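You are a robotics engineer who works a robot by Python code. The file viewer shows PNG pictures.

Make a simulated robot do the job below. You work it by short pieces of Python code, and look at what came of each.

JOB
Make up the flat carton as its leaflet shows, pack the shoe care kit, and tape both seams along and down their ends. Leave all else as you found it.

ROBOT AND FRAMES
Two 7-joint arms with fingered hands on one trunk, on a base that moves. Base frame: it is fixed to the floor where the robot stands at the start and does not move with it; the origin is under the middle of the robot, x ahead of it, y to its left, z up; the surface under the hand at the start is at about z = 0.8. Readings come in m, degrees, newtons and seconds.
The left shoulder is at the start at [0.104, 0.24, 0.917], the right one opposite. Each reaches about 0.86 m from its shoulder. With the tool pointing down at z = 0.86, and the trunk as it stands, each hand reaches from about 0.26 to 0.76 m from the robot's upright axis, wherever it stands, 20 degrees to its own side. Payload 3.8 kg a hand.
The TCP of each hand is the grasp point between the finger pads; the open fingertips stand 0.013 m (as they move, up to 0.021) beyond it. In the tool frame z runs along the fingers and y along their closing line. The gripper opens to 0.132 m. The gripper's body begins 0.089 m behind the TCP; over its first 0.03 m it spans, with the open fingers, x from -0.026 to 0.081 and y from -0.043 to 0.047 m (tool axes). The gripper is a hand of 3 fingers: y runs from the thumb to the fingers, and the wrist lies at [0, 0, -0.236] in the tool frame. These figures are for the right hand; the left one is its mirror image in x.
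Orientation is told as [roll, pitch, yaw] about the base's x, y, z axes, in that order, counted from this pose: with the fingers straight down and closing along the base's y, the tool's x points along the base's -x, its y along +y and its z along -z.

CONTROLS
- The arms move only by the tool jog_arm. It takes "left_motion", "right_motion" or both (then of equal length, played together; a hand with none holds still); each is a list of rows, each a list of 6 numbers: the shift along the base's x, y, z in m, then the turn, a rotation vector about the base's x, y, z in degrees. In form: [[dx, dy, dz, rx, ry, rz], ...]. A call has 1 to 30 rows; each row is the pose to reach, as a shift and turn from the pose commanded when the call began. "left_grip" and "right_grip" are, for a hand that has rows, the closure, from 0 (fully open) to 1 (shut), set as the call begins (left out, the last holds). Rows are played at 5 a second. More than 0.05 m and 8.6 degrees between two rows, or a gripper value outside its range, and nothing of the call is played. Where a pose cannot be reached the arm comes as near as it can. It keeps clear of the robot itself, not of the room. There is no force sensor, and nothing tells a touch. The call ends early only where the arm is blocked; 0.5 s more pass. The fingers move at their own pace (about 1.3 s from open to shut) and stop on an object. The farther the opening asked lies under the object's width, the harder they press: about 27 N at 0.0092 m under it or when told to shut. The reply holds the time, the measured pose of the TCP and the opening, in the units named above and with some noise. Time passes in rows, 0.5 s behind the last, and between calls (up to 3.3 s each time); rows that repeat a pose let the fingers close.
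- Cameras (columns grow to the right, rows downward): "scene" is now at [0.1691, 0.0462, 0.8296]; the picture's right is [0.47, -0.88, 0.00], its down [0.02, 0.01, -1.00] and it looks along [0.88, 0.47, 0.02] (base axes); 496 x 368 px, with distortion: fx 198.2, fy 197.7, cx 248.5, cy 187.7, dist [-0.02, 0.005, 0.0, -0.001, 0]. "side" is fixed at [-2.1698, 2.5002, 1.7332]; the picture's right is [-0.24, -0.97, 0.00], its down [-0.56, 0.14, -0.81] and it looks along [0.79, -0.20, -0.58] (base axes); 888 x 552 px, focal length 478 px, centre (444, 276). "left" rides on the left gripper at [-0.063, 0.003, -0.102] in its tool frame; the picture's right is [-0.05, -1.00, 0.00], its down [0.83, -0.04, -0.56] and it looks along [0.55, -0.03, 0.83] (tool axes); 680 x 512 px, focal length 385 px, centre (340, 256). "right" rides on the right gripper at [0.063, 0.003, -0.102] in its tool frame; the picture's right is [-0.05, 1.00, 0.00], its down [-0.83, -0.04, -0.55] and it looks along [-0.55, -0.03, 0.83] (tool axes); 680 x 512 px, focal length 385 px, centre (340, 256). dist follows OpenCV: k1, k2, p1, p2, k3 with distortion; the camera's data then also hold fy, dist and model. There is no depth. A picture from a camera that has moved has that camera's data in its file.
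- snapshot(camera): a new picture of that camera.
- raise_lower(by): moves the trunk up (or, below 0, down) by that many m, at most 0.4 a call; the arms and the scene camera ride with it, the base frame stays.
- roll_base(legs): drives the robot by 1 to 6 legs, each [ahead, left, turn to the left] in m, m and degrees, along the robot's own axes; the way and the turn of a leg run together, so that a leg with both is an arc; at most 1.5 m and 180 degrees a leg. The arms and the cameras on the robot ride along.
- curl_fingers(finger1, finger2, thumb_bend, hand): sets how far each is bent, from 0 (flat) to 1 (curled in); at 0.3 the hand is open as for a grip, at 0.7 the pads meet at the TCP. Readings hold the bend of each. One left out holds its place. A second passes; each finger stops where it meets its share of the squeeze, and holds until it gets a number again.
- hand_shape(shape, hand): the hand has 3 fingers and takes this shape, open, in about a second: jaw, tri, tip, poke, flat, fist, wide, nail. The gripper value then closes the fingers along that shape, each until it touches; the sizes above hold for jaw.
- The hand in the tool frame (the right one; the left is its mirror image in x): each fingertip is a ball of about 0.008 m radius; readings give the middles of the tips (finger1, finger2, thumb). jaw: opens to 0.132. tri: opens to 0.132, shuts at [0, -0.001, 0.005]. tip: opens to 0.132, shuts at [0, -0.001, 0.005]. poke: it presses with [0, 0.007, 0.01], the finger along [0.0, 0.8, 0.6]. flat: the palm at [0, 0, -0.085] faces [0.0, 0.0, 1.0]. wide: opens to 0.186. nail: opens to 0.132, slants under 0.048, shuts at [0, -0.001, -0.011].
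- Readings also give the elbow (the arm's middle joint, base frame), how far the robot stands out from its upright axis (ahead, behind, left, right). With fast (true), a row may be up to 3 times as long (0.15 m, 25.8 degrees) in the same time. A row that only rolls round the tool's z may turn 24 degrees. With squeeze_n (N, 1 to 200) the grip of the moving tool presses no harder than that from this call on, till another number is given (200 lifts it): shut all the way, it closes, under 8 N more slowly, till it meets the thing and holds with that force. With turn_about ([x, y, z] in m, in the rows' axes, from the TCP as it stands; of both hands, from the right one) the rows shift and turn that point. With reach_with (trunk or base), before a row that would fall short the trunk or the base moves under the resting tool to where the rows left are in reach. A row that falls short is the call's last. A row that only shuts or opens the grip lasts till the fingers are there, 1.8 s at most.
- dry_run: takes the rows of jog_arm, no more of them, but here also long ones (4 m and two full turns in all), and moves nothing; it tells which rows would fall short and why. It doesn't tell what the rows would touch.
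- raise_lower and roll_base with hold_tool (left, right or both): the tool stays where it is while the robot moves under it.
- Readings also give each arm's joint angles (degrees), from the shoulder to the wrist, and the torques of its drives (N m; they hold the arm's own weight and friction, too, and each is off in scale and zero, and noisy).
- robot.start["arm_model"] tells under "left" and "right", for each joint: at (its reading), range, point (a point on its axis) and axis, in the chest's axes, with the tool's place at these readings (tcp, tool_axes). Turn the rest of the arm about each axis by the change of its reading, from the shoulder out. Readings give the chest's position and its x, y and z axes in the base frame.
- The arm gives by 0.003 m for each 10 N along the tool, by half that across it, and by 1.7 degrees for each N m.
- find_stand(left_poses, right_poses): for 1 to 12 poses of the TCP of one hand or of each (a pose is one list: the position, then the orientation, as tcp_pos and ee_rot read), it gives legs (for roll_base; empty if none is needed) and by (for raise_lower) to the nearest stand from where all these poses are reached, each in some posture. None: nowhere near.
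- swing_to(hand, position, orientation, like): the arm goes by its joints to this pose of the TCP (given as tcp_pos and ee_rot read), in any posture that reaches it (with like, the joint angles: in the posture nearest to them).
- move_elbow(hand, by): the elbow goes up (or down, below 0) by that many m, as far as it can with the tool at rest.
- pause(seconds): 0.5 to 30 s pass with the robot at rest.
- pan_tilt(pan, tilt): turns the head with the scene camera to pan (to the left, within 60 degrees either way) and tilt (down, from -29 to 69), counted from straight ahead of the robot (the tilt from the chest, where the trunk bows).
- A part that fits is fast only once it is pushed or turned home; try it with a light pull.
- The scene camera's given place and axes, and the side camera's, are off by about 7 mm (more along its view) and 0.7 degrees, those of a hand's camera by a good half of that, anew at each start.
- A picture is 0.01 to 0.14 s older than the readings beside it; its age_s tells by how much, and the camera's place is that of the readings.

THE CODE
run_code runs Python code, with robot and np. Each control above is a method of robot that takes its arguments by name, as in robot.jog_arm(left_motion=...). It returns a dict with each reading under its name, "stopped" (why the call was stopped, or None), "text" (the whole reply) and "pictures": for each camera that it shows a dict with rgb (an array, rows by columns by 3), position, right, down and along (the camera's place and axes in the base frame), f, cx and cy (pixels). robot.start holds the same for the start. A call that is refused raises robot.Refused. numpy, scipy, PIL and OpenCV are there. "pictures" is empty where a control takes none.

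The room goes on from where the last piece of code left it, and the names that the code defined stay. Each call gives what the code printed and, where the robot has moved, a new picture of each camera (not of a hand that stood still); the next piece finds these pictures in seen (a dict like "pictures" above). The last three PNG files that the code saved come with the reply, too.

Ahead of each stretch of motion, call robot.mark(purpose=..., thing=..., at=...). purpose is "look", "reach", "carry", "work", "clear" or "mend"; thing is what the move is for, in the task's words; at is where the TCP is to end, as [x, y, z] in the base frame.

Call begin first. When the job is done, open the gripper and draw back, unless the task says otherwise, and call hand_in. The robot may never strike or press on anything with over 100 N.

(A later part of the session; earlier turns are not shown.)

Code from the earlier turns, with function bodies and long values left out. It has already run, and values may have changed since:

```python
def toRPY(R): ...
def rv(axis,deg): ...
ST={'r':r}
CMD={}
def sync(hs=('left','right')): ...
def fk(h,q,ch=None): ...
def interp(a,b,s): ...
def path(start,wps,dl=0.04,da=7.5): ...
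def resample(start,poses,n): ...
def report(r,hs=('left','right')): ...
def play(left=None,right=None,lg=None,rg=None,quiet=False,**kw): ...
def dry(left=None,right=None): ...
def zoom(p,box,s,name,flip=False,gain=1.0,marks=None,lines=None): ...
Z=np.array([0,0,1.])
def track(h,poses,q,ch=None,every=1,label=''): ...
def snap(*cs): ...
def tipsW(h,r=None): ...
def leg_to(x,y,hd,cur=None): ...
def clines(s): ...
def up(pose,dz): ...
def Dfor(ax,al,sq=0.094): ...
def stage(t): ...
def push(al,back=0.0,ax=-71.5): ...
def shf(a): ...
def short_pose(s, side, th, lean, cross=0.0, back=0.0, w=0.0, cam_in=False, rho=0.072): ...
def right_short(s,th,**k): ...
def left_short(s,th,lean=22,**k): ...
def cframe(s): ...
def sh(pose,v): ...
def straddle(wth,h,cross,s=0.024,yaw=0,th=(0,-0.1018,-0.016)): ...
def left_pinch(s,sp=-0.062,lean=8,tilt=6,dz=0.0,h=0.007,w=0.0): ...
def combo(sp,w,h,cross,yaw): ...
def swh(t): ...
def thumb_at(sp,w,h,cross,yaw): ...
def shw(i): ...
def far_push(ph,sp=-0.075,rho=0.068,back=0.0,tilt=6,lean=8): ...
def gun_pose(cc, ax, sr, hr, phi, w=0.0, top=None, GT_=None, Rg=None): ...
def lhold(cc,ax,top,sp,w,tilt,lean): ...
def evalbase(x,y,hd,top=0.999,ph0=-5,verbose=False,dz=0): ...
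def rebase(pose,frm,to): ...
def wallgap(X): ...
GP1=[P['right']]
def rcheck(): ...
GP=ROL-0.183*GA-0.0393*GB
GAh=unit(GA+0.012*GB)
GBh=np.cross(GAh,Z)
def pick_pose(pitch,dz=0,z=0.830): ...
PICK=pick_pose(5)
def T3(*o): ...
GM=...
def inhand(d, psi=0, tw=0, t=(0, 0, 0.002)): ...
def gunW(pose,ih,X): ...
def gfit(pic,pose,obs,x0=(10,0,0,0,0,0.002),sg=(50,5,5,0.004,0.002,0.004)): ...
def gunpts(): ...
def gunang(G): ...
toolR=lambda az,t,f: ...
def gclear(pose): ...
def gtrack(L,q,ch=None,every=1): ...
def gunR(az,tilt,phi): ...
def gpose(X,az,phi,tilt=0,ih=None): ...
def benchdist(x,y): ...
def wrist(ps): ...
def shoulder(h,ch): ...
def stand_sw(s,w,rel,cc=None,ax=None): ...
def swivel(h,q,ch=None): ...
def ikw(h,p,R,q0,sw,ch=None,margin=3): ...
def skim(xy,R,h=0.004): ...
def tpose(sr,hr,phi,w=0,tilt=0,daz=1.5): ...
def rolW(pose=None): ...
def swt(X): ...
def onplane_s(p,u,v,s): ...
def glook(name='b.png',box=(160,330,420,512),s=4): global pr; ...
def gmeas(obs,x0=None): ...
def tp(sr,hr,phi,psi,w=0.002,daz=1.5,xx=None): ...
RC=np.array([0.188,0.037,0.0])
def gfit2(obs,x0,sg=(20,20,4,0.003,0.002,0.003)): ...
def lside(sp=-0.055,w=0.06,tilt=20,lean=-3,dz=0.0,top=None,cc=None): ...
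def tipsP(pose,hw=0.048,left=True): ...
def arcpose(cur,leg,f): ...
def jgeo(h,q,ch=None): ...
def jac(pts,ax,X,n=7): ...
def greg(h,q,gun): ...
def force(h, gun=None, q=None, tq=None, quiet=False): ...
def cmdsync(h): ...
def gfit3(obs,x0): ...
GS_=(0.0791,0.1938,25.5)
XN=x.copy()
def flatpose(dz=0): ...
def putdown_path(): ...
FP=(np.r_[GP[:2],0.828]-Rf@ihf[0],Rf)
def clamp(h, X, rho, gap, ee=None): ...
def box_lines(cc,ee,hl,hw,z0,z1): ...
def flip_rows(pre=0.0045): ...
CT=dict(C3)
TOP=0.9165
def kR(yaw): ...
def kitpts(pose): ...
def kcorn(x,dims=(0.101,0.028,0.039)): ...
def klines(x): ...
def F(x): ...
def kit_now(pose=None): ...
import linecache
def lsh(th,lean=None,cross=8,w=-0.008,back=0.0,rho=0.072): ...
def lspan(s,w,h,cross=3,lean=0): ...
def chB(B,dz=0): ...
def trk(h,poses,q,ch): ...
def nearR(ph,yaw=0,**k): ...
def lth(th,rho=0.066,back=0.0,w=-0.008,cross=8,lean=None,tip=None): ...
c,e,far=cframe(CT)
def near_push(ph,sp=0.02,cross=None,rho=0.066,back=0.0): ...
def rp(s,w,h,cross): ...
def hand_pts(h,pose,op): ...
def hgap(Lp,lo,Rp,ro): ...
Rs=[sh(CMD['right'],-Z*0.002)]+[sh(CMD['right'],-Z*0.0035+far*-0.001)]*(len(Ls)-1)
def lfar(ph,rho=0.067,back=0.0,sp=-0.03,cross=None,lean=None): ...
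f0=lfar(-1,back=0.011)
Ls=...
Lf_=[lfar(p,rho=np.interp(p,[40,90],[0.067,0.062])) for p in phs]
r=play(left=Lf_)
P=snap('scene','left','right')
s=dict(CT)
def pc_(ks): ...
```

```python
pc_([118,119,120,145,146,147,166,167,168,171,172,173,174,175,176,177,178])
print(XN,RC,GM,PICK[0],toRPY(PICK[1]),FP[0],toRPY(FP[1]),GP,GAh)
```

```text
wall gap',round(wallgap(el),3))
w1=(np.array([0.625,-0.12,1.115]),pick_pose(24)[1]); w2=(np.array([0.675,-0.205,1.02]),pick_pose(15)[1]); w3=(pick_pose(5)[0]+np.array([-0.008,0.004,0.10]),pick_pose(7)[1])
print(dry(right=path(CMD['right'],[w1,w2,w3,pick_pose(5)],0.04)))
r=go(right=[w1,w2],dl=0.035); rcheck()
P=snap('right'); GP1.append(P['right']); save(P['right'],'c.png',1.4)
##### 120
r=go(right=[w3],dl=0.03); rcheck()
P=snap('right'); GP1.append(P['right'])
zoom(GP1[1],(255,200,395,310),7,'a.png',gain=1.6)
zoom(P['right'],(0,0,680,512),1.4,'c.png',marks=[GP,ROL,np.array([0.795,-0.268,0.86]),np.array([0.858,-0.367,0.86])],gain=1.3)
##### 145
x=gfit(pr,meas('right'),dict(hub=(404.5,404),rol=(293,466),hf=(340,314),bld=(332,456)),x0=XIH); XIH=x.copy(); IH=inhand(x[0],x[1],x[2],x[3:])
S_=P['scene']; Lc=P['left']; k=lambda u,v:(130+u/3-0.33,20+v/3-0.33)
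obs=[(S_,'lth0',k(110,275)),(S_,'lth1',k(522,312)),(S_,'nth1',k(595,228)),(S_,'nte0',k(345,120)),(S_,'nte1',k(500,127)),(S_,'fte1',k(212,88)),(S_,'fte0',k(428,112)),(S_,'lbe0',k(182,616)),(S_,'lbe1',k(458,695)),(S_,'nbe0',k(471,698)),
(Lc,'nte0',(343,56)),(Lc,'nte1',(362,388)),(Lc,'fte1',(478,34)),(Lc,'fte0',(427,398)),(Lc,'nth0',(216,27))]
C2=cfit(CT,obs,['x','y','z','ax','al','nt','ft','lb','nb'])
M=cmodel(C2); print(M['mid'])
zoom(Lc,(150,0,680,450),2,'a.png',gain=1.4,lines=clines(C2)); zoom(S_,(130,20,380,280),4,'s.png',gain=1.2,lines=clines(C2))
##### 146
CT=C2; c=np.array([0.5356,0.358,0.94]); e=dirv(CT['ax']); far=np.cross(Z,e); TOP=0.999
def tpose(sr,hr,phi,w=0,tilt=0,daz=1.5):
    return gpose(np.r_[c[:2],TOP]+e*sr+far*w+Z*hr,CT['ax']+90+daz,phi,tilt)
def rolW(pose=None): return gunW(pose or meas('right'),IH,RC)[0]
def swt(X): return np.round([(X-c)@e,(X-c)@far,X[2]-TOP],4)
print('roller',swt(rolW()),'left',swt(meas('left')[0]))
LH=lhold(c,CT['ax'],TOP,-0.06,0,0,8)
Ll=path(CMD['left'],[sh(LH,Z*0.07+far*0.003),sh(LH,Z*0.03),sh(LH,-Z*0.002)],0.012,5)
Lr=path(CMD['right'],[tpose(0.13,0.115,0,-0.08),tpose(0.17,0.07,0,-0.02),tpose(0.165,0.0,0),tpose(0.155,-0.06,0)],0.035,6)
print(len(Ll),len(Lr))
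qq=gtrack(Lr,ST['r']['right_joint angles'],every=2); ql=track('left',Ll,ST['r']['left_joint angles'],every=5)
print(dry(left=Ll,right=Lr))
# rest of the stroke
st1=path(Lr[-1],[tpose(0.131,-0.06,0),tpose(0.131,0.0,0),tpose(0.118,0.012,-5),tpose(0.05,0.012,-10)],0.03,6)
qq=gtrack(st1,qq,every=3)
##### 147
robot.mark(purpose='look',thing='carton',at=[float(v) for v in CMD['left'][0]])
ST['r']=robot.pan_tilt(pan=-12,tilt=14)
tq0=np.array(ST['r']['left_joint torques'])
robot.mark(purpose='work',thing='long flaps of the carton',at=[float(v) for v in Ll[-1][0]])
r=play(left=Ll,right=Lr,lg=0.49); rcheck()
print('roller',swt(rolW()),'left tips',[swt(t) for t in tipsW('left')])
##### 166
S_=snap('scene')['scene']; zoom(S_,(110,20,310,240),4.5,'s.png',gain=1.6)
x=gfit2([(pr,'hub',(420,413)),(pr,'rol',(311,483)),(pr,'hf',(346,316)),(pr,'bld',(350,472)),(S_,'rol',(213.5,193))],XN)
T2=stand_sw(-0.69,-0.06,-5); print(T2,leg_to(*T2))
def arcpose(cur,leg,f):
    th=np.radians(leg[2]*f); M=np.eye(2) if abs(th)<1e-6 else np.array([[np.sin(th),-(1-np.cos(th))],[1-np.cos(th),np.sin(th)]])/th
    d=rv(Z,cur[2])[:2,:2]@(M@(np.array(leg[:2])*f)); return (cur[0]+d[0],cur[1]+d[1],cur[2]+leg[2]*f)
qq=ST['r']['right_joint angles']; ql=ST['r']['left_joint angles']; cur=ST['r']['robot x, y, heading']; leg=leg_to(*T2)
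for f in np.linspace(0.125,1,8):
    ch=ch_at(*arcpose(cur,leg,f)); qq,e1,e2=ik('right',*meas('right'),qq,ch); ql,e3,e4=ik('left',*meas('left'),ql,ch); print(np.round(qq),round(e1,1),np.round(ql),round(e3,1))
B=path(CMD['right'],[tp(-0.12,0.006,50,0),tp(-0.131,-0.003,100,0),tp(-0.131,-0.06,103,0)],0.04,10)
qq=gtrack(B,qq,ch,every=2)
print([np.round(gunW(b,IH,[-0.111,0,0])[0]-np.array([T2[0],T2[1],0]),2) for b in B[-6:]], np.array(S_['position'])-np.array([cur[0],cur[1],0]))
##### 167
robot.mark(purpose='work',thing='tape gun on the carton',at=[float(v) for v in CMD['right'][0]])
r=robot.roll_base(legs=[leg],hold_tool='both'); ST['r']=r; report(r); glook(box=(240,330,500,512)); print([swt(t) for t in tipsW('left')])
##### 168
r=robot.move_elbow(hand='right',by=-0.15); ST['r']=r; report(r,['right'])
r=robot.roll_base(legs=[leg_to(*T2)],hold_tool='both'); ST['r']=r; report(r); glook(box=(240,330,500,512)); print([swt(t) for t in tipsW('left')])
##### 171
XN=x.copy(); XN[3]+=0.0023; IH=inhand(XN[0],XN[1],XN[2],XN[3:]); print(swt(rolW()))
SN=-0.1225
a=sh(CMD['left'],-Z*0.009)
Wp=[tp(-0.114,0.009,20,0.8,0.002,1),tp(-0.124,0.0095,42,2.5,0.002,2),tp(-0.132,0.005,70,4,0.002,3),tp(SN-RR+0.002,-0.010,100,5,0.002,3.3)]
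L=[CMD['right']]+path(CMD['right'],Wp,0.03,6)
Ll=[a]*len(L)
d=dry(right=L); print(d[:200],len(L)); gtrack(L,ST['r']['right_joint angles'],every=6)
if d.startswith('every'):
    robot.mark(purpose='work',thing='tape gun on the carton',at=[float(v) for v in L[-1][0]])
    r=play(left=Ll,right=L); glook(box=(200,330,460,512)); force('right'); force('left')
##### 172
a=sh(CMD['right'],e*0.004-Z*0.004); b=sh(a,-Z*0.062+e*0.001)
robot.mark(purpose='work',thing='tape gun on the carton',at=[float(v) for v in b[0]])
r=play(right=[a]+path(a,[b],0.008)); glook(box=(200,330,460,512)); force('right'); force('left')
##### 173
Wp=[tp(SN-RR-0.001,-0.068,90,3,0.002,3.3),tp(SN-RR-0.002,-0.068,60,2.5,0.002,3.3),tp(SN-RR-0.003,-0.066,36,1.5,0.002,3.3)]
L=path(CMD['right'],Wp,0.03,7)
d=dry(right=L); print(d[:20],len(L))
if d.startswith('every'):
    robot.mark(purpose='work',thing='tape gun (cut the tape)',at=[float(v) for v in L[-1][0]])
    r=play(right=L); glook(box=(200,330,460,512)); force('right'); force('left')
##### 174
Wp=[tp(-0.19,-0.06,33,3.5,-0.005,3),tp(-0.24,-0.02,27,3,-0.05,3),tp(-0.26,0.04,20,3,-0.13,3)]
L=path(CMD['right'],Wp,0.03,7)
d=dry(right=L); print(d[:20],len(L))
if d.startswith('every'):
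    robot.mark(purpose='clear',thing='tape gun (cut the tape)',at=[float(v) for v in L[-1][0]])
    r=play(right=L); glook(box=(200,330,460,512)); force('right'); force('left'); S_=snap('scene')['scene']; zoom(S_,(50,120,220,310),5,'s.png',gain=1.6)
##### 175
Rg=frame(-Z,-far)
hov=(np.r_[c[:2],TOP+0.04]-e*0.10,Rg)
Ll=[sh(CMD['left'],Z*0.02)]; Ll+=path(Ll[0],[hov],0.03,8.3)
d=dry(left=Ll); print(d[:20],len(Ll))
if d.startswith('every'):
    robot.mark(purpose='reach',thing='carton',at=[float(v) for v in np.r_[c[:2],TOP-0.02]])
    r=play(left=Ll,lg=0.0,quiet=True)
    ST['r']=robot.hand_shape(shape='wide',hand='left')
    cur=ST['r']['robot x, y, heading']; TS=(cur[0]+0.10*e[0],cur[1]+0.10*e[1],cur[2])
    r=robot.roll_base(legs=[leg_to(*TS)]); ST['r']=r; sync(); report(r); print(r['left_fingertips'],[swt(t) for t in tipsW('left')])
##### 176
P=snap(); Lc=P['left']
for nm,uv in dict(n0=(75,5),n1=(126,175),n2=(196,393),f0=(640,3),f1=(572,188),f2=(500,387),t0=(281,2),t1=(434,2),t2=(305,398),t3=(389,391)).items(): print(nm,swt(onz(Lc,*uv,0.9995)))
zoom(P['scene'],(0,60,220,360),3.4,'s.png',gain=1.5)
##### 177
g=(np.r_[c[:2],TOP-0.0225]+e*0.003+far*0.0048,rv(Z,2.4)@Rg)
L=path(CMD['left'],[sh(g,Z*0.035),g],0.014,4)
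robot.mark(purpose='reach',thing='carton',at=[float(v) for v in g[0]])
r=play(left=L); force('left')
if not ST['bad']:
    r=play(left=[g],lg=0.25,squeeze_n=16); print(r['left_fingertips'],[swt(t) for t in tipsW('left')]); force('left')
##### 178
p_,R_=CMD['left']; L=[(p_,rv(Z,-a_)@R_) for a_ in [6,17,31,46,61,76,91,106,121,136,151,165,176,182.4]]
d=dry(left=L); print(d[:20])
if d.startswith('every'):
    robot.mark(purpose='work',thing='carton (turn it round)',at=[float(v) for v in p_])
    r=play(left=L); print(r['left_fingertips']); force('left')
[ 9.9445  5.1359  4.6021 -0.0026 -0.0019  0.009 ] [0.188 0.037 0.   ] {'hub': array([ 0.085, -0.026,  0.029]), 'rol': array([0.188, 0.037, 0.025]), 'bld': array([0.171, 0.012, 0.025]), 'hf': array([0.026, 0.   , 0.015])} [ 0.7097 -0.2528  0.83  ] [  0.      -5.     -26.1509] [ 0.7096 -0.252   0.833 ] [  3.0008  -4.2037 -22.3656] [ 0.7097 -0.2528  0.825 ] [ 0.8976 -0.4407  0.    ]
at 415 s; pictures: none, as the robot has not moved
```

```python
CT['x']-=0.004*far[0]; CT['y']-=0.004*far[1]; c,e,far=cframe(CT); CT['ax0']=CT['ax']
cur=ST['r']['robot x, y, heading']; T1=stand_sw(-0.50,-0.21,28); T2=stand_sw(-0.69,-0.06,-5); print(T1,T2,benchdist(*T1[:2]),benchdist(*T2[:2]))
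LH=lhold(c,CT['ax'],TOP,-0.06,0,0,8); Lhov=rebase(sh(LH,Z*0.125),T1,cur); print(Lhov[0],rebase(Lhov,cur,GS_)[0])
A0=(np.array([0.56,0.0,1.145]),rv(Z,12)@pick_pose(18)[1]); A0n=rebase(A0,GS_,cur); print(A0n[0])
Rs=path(CMD['right'],[sh(CMD['right'],Z*0.03-far*0.008),sh(CMD['right'],Z*0.07-far*0.03)],0.025); Rs+=path(Rs[-1],[(np.array([0.485,0.20,1.10]),interp(Rs[-1],A0n,0.4)[1]),(np.array([0.47,0.06,1.145]),interp(Rs[-1],A0n,0.8)[1]),A0n],0.042,7.5)
Ls=path(CMD['left'],[sh(CMD['left'],Z*0.03+far*0.008),sh(CMD['left'],Z*0.075+far*0.02)],0.025); Ls+=path(Ls[-1],[sh(Lhov,Z*0.01)],0.04,8.4)
print(len(Ls),len(Rs))
ql=track('left',Ls,ST['r']['left_joint angles'],every=5)[-1]; qq=track('right',Rs,ST['r']['right_joint angles'],every=2)[-1]
chG=chB(GS_); print('approach')
w1=(np.array([0.625,-0.12,1.115]),pick_pose(22)[1]); w2=(np.array([0.675,-0.205,1.02]),pick_pose(15)[1]); w3=(pick_pose(5)[0]+np.array([-0.008,0.004,0.10]),pick_pose(7)[1])
for sw in (swivel('right',qq),-95,-105):
    q0=ikw('right',*A0,qq,sw,chG)[0]; print(sw,np.round(fk('right',q0,chG)[2][3],2)); track('right',path(A0,[w1,w2,w3,PICK],0.045),q0,chG,every=3)
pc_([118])
```

```text
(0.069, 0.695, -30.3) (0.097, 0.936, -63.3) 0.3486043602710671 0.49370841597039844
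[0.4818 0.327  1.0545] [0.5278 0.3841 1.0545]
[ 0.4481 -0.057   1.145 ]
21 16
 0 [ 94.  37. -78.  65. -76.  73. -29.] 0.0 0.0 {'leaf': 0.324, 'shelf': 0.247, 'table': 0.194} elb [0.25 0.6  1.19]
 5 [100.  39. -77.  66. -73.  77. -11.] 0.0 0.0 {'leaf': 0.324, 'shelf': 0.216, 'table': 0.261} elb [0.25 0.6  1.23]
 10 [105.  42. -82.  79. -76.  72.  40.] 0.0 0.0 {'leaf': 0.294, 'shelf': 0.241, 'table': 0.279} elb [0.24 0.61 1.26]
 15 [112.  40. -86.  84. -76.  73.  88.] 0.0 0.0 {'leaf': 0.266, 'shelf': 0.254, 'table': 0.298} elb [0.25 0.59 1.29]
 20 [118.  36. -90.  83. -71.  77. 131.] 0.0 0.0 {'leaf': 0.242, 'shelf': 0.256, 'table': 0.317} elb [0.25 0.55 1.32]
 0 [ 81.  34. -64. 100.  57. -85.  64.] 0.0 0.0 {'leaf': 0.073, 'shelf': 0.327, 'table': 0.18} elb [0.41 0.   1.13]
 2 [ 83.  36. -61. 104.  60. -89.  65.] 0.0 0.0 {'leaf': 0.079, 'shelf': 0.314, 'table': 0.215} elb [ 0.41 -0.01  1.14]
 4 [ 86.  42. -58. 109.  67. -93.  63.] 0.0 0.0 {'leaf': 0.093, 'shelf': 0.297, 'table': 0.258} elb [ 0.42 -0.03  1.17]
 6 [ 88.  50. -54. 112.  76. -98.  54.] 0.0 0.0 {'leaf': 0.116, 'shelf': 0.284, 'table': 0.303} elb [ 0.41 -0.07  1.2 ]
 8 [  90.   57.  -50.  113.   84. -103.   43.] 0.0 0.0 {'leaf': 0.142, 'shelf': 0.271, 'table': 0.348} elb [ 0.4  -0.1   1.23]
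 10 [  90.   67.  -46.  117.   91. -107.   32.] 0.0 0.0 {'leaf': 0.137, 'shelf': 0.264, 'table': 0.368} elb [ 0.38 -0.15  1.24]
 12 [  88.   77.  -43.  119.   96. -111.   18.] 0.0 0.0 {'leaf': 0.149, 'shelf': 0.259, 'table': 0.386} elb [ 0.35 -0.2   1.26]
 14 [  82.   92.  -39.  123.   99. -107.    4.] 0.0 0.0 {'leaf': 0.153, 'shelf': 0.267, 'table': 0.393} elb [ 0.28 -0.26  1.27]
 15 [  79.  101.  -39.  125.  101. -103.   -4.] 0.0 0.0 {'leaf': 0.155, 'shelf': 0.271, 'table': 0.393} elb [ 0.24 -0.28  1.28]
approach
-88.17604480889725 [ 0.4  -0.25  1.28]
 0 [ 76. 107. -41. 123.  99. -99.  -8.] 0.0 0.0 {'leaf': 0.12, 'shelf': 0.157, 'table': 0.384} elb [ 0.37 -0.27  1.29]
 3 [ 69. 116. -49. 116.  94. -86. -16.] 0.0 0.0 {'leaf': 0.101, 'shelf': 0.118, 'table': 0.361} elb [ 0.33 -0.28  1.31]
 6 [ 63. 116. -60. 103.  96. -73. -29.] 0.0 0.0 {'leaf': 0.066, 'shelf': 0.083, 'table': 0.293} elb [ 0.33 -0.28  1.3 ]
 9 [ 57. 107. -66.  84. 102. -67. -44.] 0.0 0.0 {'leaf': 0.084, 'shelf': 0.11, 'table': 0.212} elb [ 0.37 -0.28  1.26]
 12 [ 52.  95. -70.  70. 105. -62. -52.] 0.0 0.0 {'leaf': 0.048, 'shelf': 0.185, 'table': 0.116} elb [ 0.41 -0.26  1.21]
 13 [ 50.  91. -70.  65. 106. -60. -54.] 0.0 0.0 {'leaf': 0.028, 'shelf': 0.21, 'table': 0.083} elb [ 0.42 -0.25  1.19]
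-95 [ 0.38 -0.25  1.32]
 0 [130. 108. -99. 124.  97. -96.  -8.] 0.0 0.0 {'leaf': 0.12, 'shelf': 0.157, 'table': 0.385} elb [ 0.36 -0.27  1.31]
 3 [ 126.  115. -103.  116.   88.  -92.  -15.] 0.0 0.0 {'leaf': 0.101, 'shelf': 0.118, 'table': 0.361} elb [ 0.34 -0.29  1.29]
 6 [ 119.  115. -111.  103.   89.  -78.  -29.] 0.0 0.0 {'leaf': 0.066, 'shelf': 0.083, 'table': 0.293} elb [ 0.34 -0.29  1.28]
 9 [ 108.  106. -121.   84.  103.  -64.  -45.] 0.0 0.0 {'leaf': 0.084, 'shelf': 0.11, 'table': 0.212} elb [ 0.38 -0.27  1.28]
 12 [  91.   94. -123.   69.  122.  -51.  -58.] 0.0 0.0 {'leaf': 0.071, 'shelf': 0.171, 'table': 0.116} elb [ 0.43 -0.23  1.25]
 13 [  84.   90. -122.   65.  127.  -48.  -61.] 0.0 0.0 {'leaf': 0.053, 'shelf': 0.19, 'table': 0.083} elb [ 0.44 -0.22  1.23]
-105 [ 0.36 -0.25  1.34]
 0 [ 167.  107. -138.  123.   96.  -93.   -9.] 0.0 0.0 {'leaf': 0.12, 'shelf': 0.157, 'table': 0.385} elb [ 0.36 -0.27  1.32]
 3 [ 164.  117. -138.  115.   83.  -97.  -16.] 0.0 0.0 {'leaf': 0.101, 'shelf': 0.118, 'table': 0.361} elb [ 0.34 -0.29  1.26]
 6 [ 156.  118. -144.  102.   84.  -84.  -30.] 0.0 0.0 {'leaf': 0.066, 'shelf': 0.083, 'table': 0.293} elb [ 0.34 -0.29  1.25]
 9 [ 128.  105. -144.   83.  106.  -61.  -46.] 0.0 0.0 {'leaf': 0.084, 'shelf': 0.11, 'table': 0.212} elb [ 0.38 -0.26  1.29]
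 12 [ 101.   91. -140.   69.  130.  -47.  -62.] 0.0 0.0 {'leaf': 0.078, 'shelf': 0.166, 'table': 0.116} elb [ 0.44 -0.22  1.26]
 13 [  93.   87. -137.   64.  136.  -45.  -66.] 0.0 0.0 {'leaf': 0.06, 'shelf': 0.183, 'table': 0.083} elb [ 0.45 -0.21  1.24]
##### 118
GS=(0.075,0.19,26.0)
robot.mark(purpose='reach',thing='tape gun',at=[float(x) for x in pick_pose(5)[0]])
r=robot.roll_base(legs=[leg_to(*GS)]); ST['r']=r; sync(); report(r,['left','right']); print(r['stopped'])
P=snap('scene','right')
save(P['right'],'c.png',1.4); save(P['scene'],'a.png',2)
at 415 s; pictures: none, as the robot has not moved
```

```python
t=dry(left=Ls[:16],right=Rs); print(t[:30],[hgap(a,0.05,b,0.04) for a,b in zip(Ls,Rs)])
if t.startswith('every'):
    robot.mark(purpose='reach',thing='tape gun',at=[float(x) for x in PICK[0]])
    r=play(left=Ls[:16],right=Rs,rg=0.70,lg=0.635); rcheck()
    Lrest=Ls[16:]
    P=snap('scene','left','right'); s=dict(CT); s.update(lt=-88,rt=-88,nt=-48,ft=-48)
    zoom(P['left'],(0,0,680,512),1.3,'b.png',lines=clines(s),gain=1.5)
    zoom(P['scene'],(140,100,400,300),3.8,'a.png',lines=clines(s),gain=1.2)
```

```text
every row is in reach
left fin [0.023, 0.031, 0.048, 0.065, 0.076, 0.087, 0.1, 0.117, 0.136, 0.161, 0.184, 0.208, 0.232, 0.26, 0.285, 0.308]
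left tcp [0.5036 0.3552 1.0475] rpy [-4.8, 11.4, 127.6] err mm [-0.   1.4  0.4] deg 0.3 w 0.0681 
   q [111.9, 40.1, -86.3, 83.6, -75.6, 73.3, 88.5] elb [0.2449, 0.5868, 1.297] tq [21.64, 2.95, 9.14, -1.36, -0.08, -0.27, 0.13]
right tcp [ 0.4472 -0.0581  1.1441] rpy [0.3, -18.0, -24.0] err mm [-0.9 -1.1 -0.9] deg 0.3 w 0.0559 
   q [89.1, 103.5, -51.2, 125.6, 101.6, -100.3, -4.9] elb [0.2339, -0.2804, 1.2975] tq [6.92, 3.29, 5.33, -3.09, -0.26, 0.0, 0.03]
t 418.6 stopped None {} chest [-0.0098, 0.2121, 1.1791] base [0.0072, 0.2157, 15.7]
clear {'leaf': 0.155, 'shelf': 0.272, 'table': 0.393} elbow wall gap 0.121
at 419 s; pictures: scene, right, left, side, b.png, a.png
```

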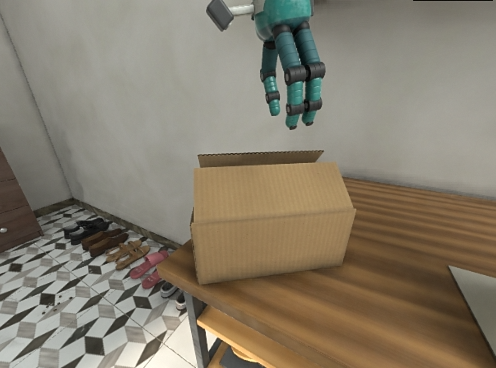

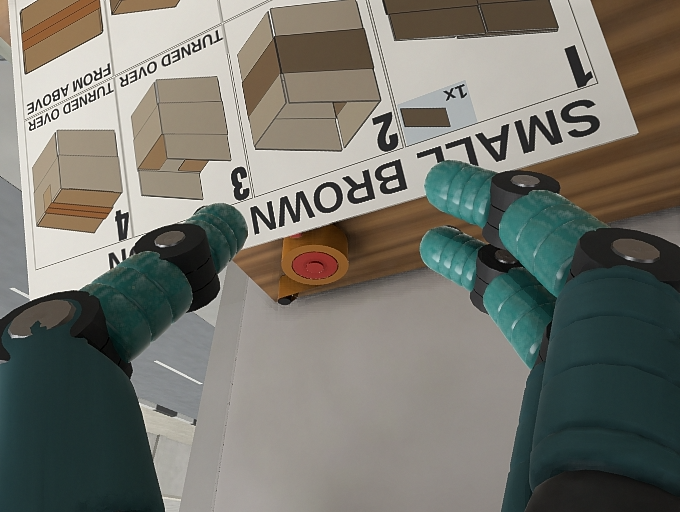

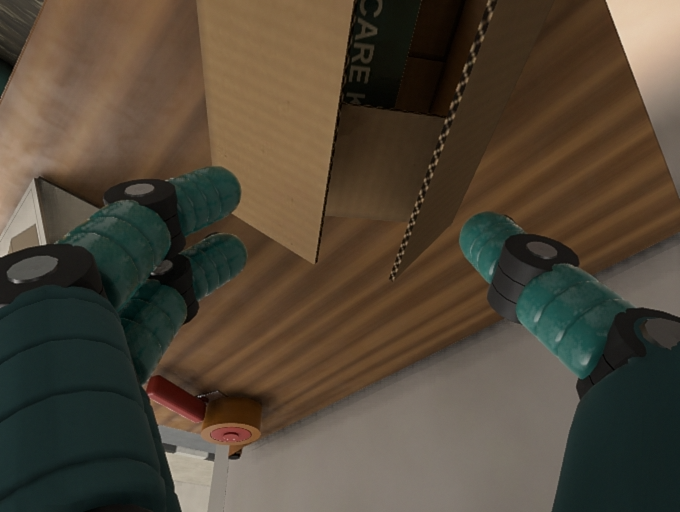

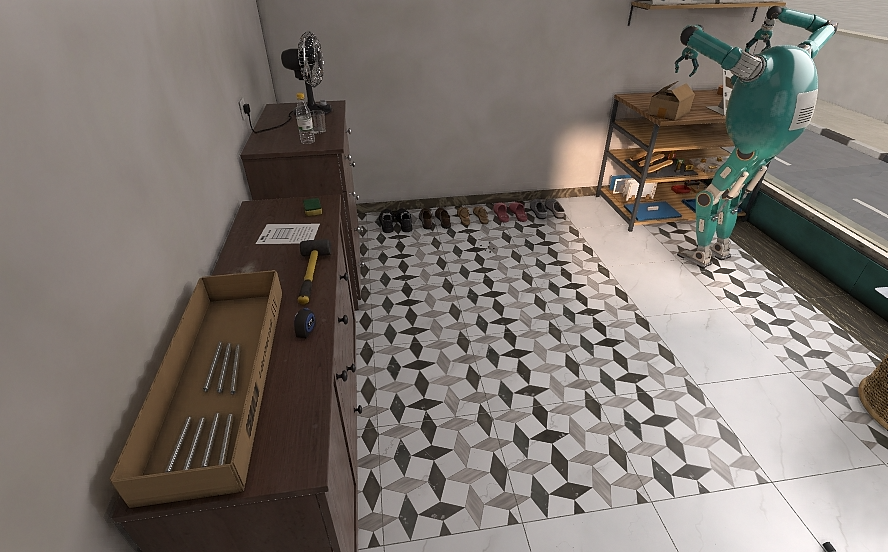

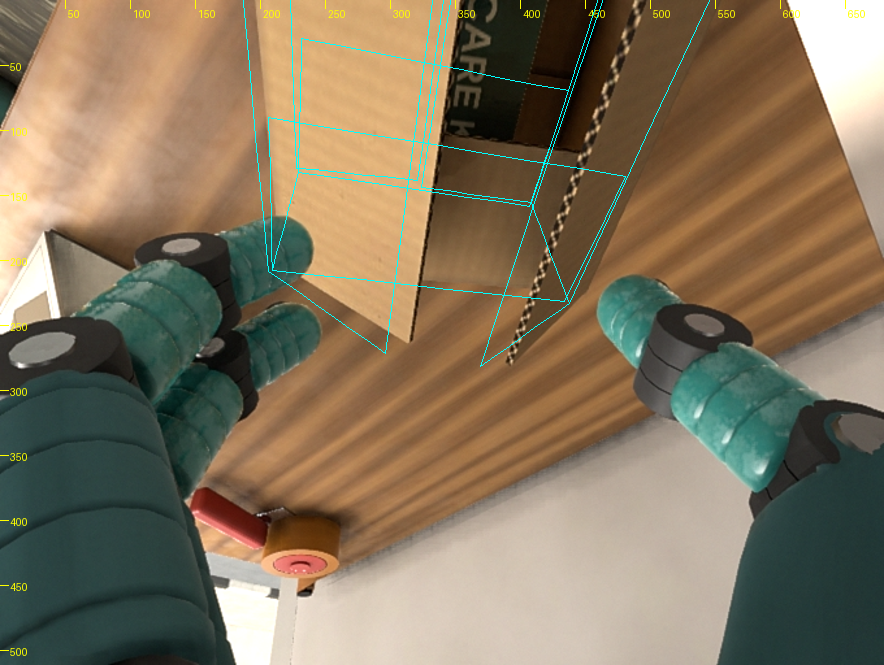

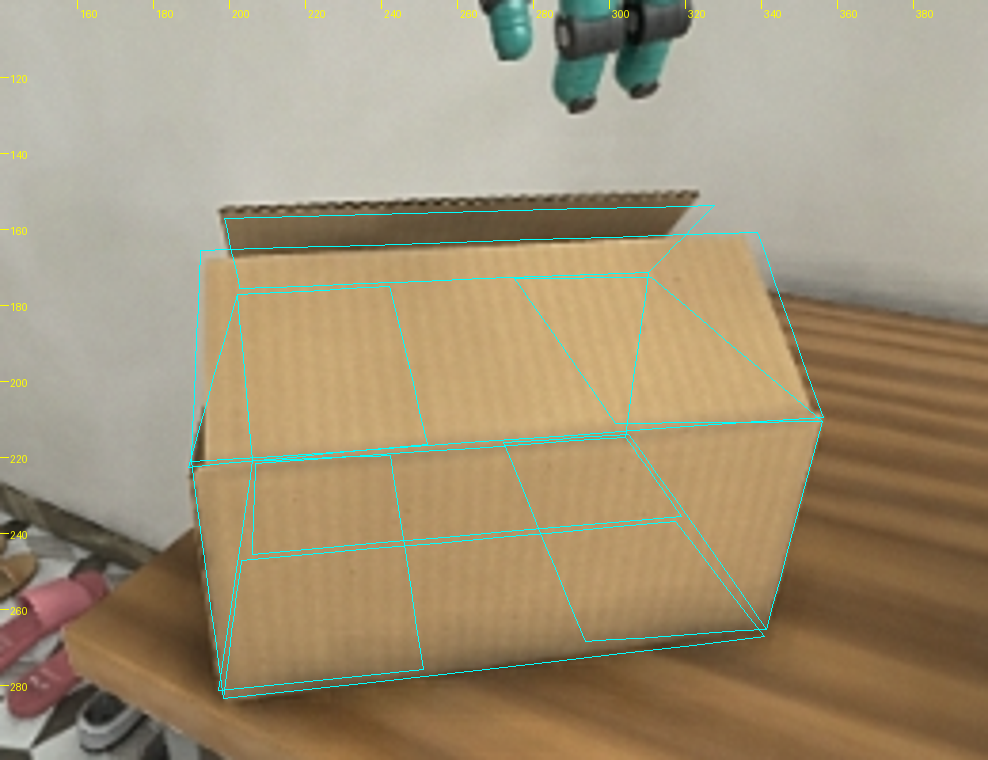

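```python
cur=ST['r']['robot x, y, heading']; c0L=CMD['left']
r=robot.roll_base(legs=[leg_to(*GS_)]); ST['r']=r; sync(); report(r); rcheck()
new=r['robot x, y, heading']
Lr=path(CMD['right'],[w1,w2],0.04); Ll=resample(CMD['left'],[rebase(sh(LH,Z*0.135),T1,new)],len(Lr))
qq=track('right',Lr+path(w2,[w3,PICK],0.04),r['right_joint angles'],every=2)
print(dry(left=Ll,right=Lr))
```

```text
left tcp [0.5426 0.4144 1.0461] rpy [-4.8, 11.4, 137.1] err mm [0. 0. 0.] deg 0.0 w 0.0681 
   q [111.9, 40.1, -86.2, 83.7, -75.6, 73.3, 88.4] elb [0.2505, 0.5991, 1.2953] tq [21.46, 3.12, 8.8, -1.93, -0.1, -0.34, 0.07]
right tcp [ 0.5576 -0.0011  1.1455] rpy [0.1, -18.0, -14.3] err mm [0. 0. 0.] deg 0.0 w 0.0559 
   q [89.2, 103.4, -51.2, 125.6, 101.6, -100.6, -4.7] elb [0.3856, -0.2567, 1.2957] tq [6.16, 3.72, 5.24, -2.76, -0.37, 0.13, 0.0]
t 420.2 stopped None {} chest [0.0617, 0.1857, 1.1796] base [0.0714, 0.1916, 25.2]
clear {'leaf': 0.128, 'shelf': 0.173, 'table': 0.377} elbow wall gap 0.157
 0 [ 87. 107. -53. 124.  99. -97.  -8.] 0.0 0.0 {'leaf': 0.121, 'shelf': 0.159, 'table': 0.385} elb [ 0.37 -0.27  1.3 ]
 2 [ 82. 113. -58. 119.  94. -91. -13.] 0.0 0.0 {'leaf': 0.11, 'shelf': 0.131, 'table': 0.369} elb [ 0.34 -0.28  1.3 ]
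 4 [ 78. 116. -64. 112.  93. -83. -20.] 0.0 0.0 {'leaf': 0.085, 'shelf': 0.105, 'table': 0.338} elb [ 0.33 -0.29  1.3 ]
 6 [ 74. 115. -70. 103.  94. -74. -29.] 0.0 0.0 {'leaf': 0.066, 'shelf': 0.083, 'table': 0.293} elb [ 0.33 -0.29  1.3 ]
 8 [ 69. 110. -75.  91.  99. -68. -39.] 0.0 0.0 {'leaf': 0.071, 'shelf': 0.092, 'table': 0.241} elb [ 0.36 -0.28  1.28]
 10 [ 64. 102. -78.  76. 106. -66. -50.] 0.0 0.0 {'leaf': 0.095, 'shelf': 0.131, 'table': 0.182} elb [ 0.39 -0.27  1.25]
 12 [ 59.  95. -81.  69. 108. -59. -53.] 0.0 0.0 {'leaf': 0.053, 'shelf': 0.183, 'table': 0.116} elb [ 0.41 -0.26  1.22]
 13 [ 57.  91. -81.  65. 110. -57. -56.] 0.0 0.0 {'leaf': 0.034, 'shelf': 0.206, 'table': 0.083} elb [ 0.42 -0.25  1.2 ]
every row is in reach
left fingertips at the last pose, as now bent (base frame): [[0.508, 0.338, 1.059], [0.532, 0.337, 1.063], [0.524, 0.422, 1.062]]
right fingertips at the last pose, as now bent (base frame): [[0.682, -0.169, 1.012], [0.703, -0.179, 1.018], [0.66, -0.239, 1.016]]
at 420 s; pictures: scene, right, left, side
```

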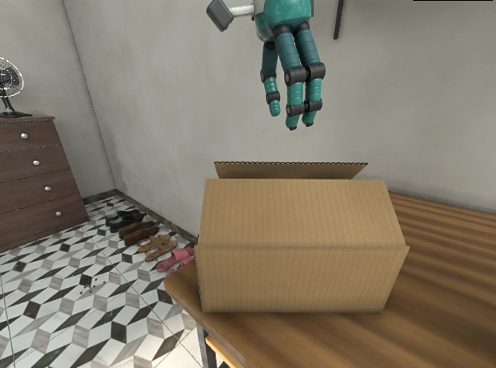

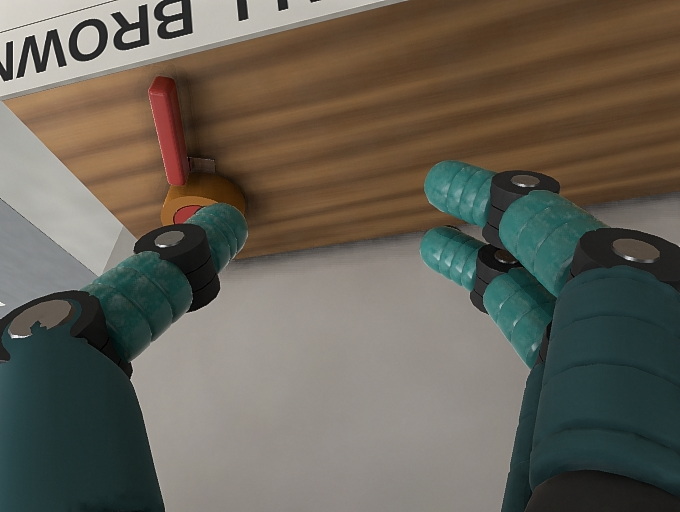

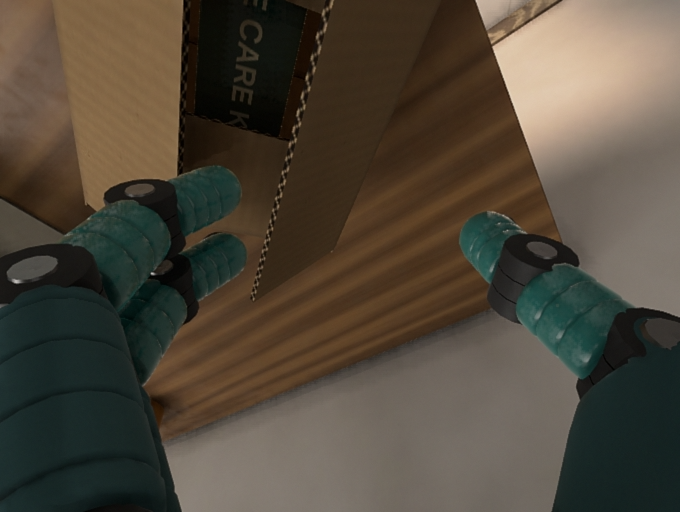

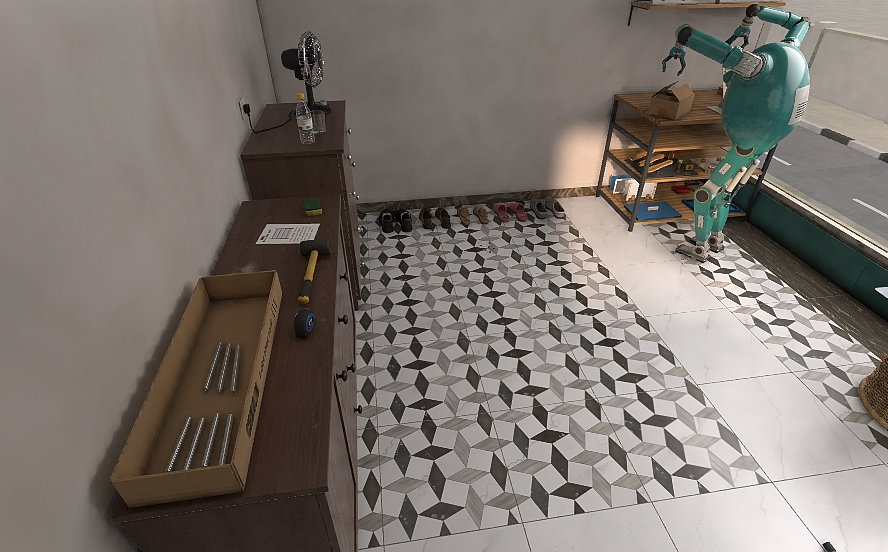

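```python
pg0=snap('right')['right']
Lr=path(CMD['right'],[w1,w2,w3],0.04); Ll=resample(CMD['left'],[rebase(sh(LH,Z*0.135),T1,new)],len(Lr))
r=play(left=Ll,right=Lr); rcheck()
pg1=snap('right')['right']
G0w=np.column_stack([GAh,GBh,Z]); gw=lambda X,p=None,G=None:(np.r_[GP[:2],0.828] if p is None else p)+np.atleast_2d(X)@(G0w if G is None else G).T
zoom(pg1,(220,20,520,440),2.4,'a.png',gain=1.4,marks=gw(list(GM.values())))
zoom(GP1[2],(220,20,520,440),2.4,'b.png',gain=1.4,marks=gw(list(GM.values())))
```

```text
left tcp [0.5219 0.378  1.0655] rpy [-0.3, 8.0, 177.1] err mm [ 0.8 -1.6  1. ] deg 0.3 w 0.0681 
   q [118.5, 35.9, -89.2, 84.1, -71.2, 77.2, 132.5] elb [0.2592, 0.5687, 1.324] tq [20.64, 3.06, 8.58, -3.02, -0.09, -0.22, 0.01]
right tcp [ 0.7035 -0.2488  0.9287] rpy [0.3, -7.0, -26.3] err mm [ 1.9  0.  -1.3] deg 0.3 w 0.0559 
   q [60.8, 101.8, -74.0, 75.3, 105.6, -66.0, -50.7] elb [0.3925, -0.2645, 1.2488] tq [7.03, 12.16, 5.76, -2.03, -0.15, 0.24, 0.06]
t 423.0 stopped None {} chest [0.0622, 0.1858, 1.1796] base [0.0716, 0.1915, 25.2]
clear {'leaf': 0.094, 'shelf': 0.131, 'table': 0.182} elbow wall gap 0.15
at 423 s; pictures: scene, right, left, side, a.png, b.png
```

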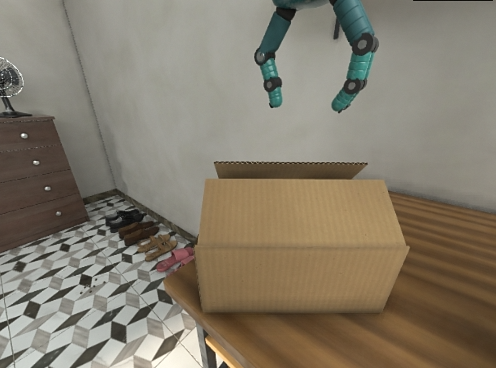

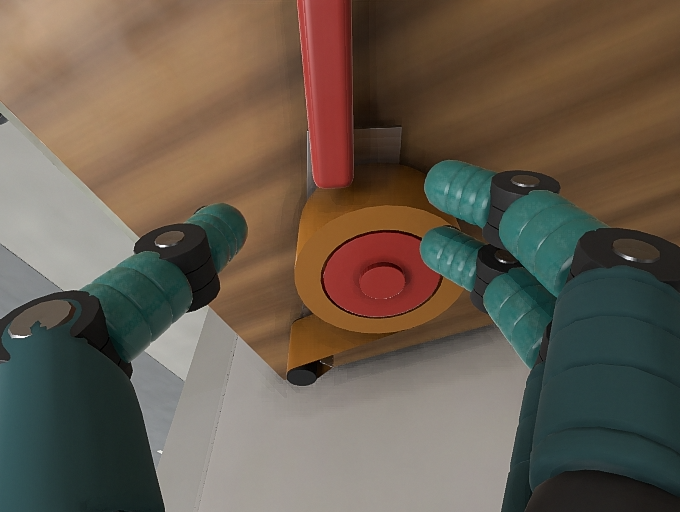

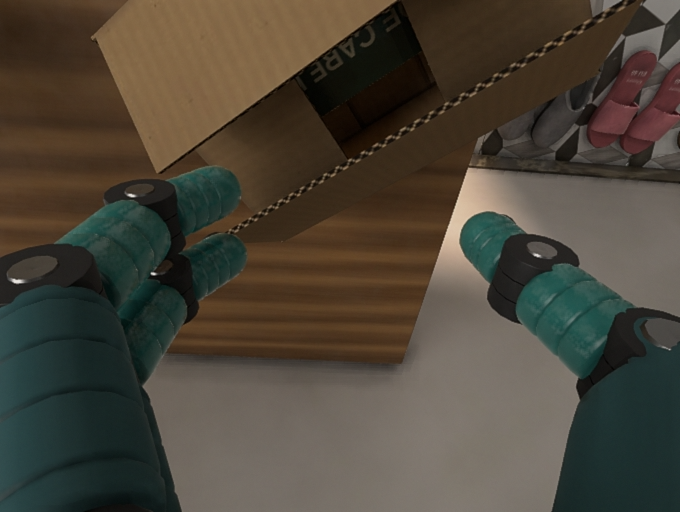

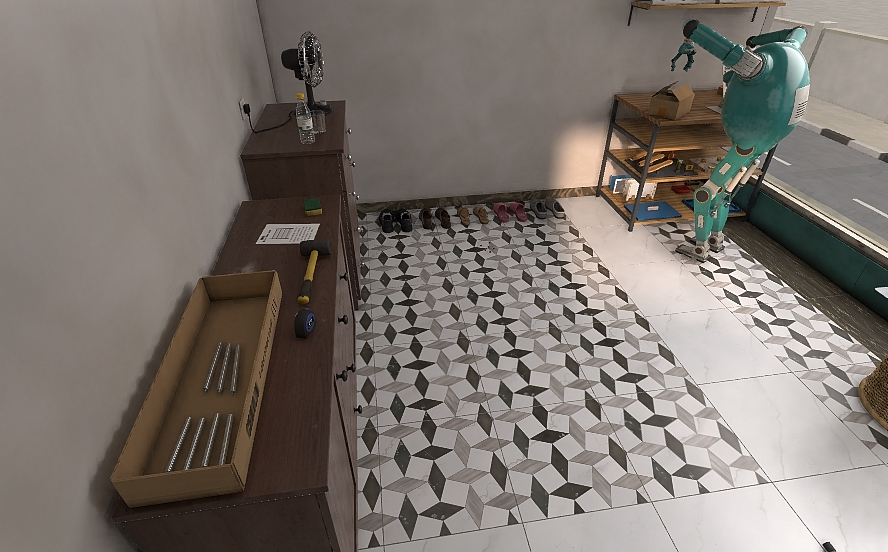

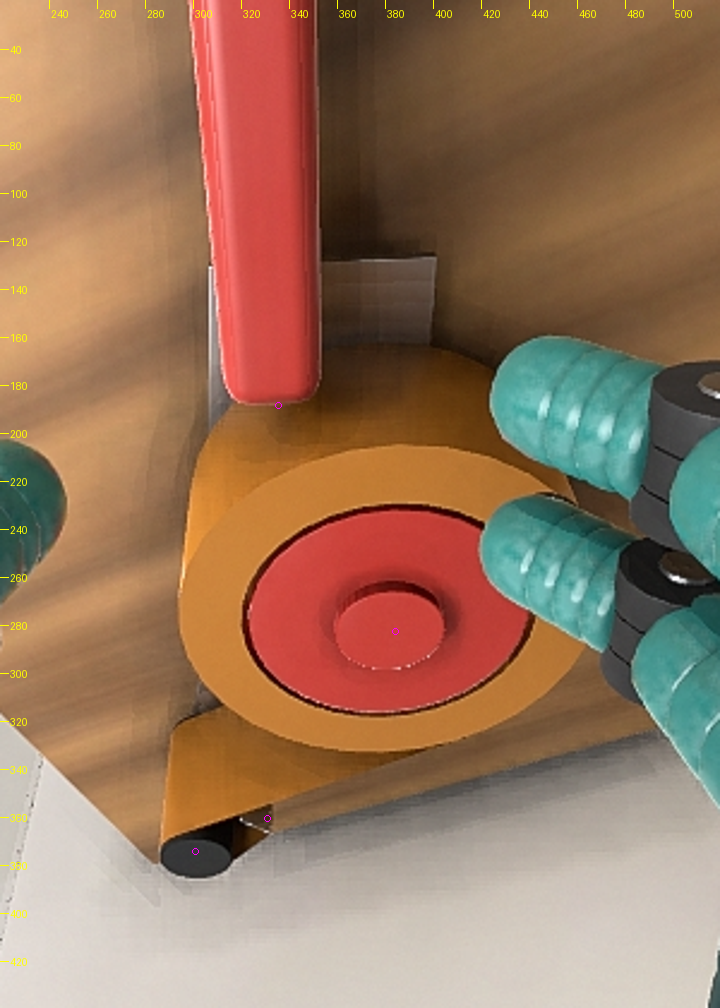

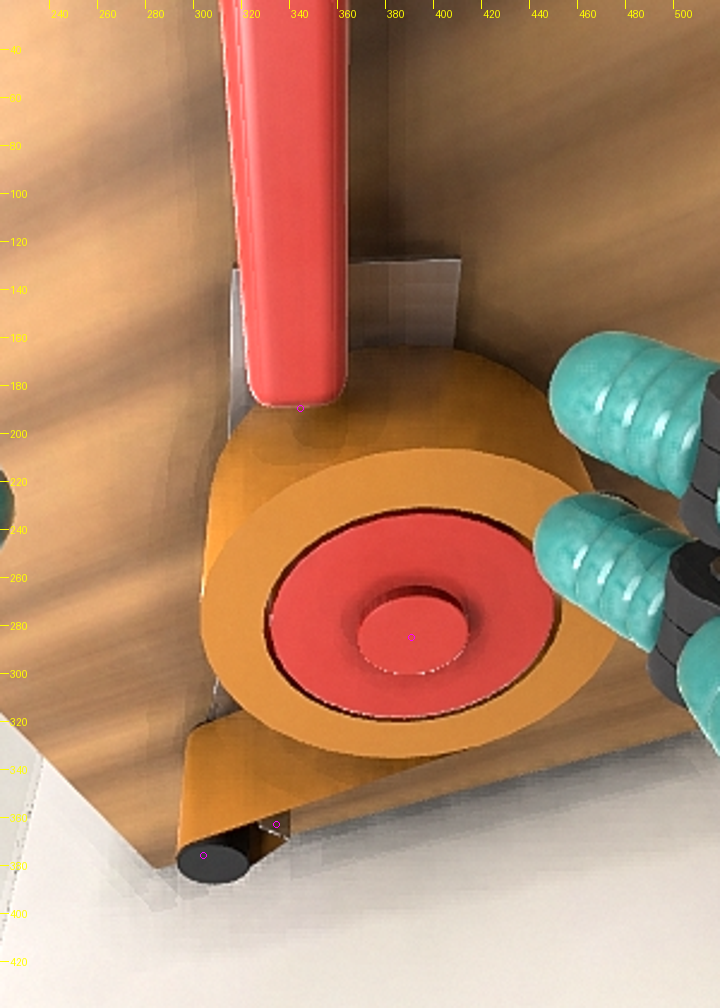

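```python
IH=inhand(17,0,4.6,[0,-0.001,0.007]); q0=np.array(ST['r']['right_joint angles'])
def liftpath(start):
    Wa=[skim((0.70,-0.215),toolR(140,62,-4)),skim((0.685,-0.16),toolR(118,42,0))]
    La=[skim(p[:2],R) for p,R in path(start,Wa,0.03,6)]
    Wb=[((0.67,-0.07,1.06),toolR(104,30,0)),((0.65,-0.01,1.09),toolR(94,20,0)),((0.64,0.07,1.17),toolR(86,8,0)),((0.625,0.13,1.25),toolR(82,0,0)),((0.61,0.16,1.30),toolR(80,0,0))]
    return La,path(La[-1],Wb,0.042,7)
La,Lb=liftpath(up(PICK,0.04)); Ld=path(CMD['right'],[pick_pose(5,0.045),PICK],0.022)
for d in (0,-5,-9):
    qs_=ikw('right',*CMD['right'],q0,swivel('right',q0)+d)[0]; m1,q1=trk('right',Ld,qs_,None); m2,q2=trk('right',La+Lb,q1,None); print(d,np.round(qs_),fk('right',qs_)[2][3][2].round(3),m1,m2,np.round(q2))
```

```text
0 [ 61. 102. -74.  76. 105. -66. -50.] 1.249 {'err': 0, 'leaf': 0.032, 'shelf': 0.146, 'jm': 47} {'err': np.float64(0.2), 'leaf': 0.068, 'shelf': 0.063, 'jm': 3} [  2. 113.  25. 107. 160. -35.  46.]
-5 [  85.  102. -103.   76.  109.  -62.  -52.] 1.265 {'err': 0, 'leaf': 0.045, 'shelf': 0.143, 'jm': 42} {'err': np.float64(0.8), 'leaf': 0.08, 'shelf': 0.063, 'jm': 3} [ 155.  110. -128.  112.  151.  -36.   49.]
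-9 [ 101.  101. -122.   75.  112.  -60.  -53.] 1.277 {'err': 0, 'leaf': 0.053, 'shelf': 0.141, 'jm': 24} {'err': np.float64(0.8), 'leaf': 0.087, 'shelf': 0.063, 'jm': 3} [ 155.  110. -128.  112.  151.  -36.   49.]
at 423 s; pictures: none, as the robot has not moved
```

```python
r=play(right=Ld); rcheck()
if not ST['bad']:
    r=play(right=[PICK],rg=1,squeeze_n=200); print(r['right_fingertips'],r['right_bend'],r['right_gripper_width'])
    pa=snap('right')['right']; zoom(pa,(200,230,560,512),2.6,'a.png',gain=1.2,marks=gw(list(GM.values())))
    print(dry(right=path(PICK,[up(PICK,0.04)],0.014)+La+Lb[:12])[:300])
```

```text
right tcp [ 0.7107 -0.2534  0.8283] rpy [0.3, -4.9, -26.4] err mm [ 1.  -0.6 -1.7] deg 0.4 w 0.0559 
   q [56.7, 90.9, -81.5, 64.2, 110.2, -56.9, -56.0] elb [0.4222, -0.2428, 1.1964] tq [8.77, 13.54, 4.78, -2.39, -0.12, 0.09, 0.04]
t 424.9 stopped None {} chest [0.0618, 0.1869, 1.1809] base [0.0716, 0.1915, 25.2]
clear {'leaf': 0.035, 'shelf': 0.205, 'table': 0.083} elbow wall gap 0.174
right tcp [ 0.7106 -0.2537  0.8298] rpy [0.3, -4.9, -26.4] err mm [ 1.  -0.9 -0.2] deg 0.4 w 0.0193 
   q [56.6, 91.1, -81.5, 64.4, 110.2, -56.8, -56.0] elb [0.422, -0.2506, 1.199] tq [8.11, 14.04, 5.09, -2.42, -0.05, 0.03, 0.0]
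t 427.4 stopped None {} chest [0.0622, 0.1868, 1.1808] base [0.0717, 0.1915, 25.2]
[[0.0115, 0.0151, 0.0053], [-0.0122, 0.015, 0.0043], [-0.0002, -0.0183, 0.0031]] [0.66, 0.66, 0.64] 0.0193
every row is in reach
right fingertips at the last pose, as now bent (base frame): [[0.642, 0.134, 1.26], [0.64, 0.128, 1.237], [0.608, 0.136, 1.249]]
at 427 s; pictures: scene, right, side, a.png
```

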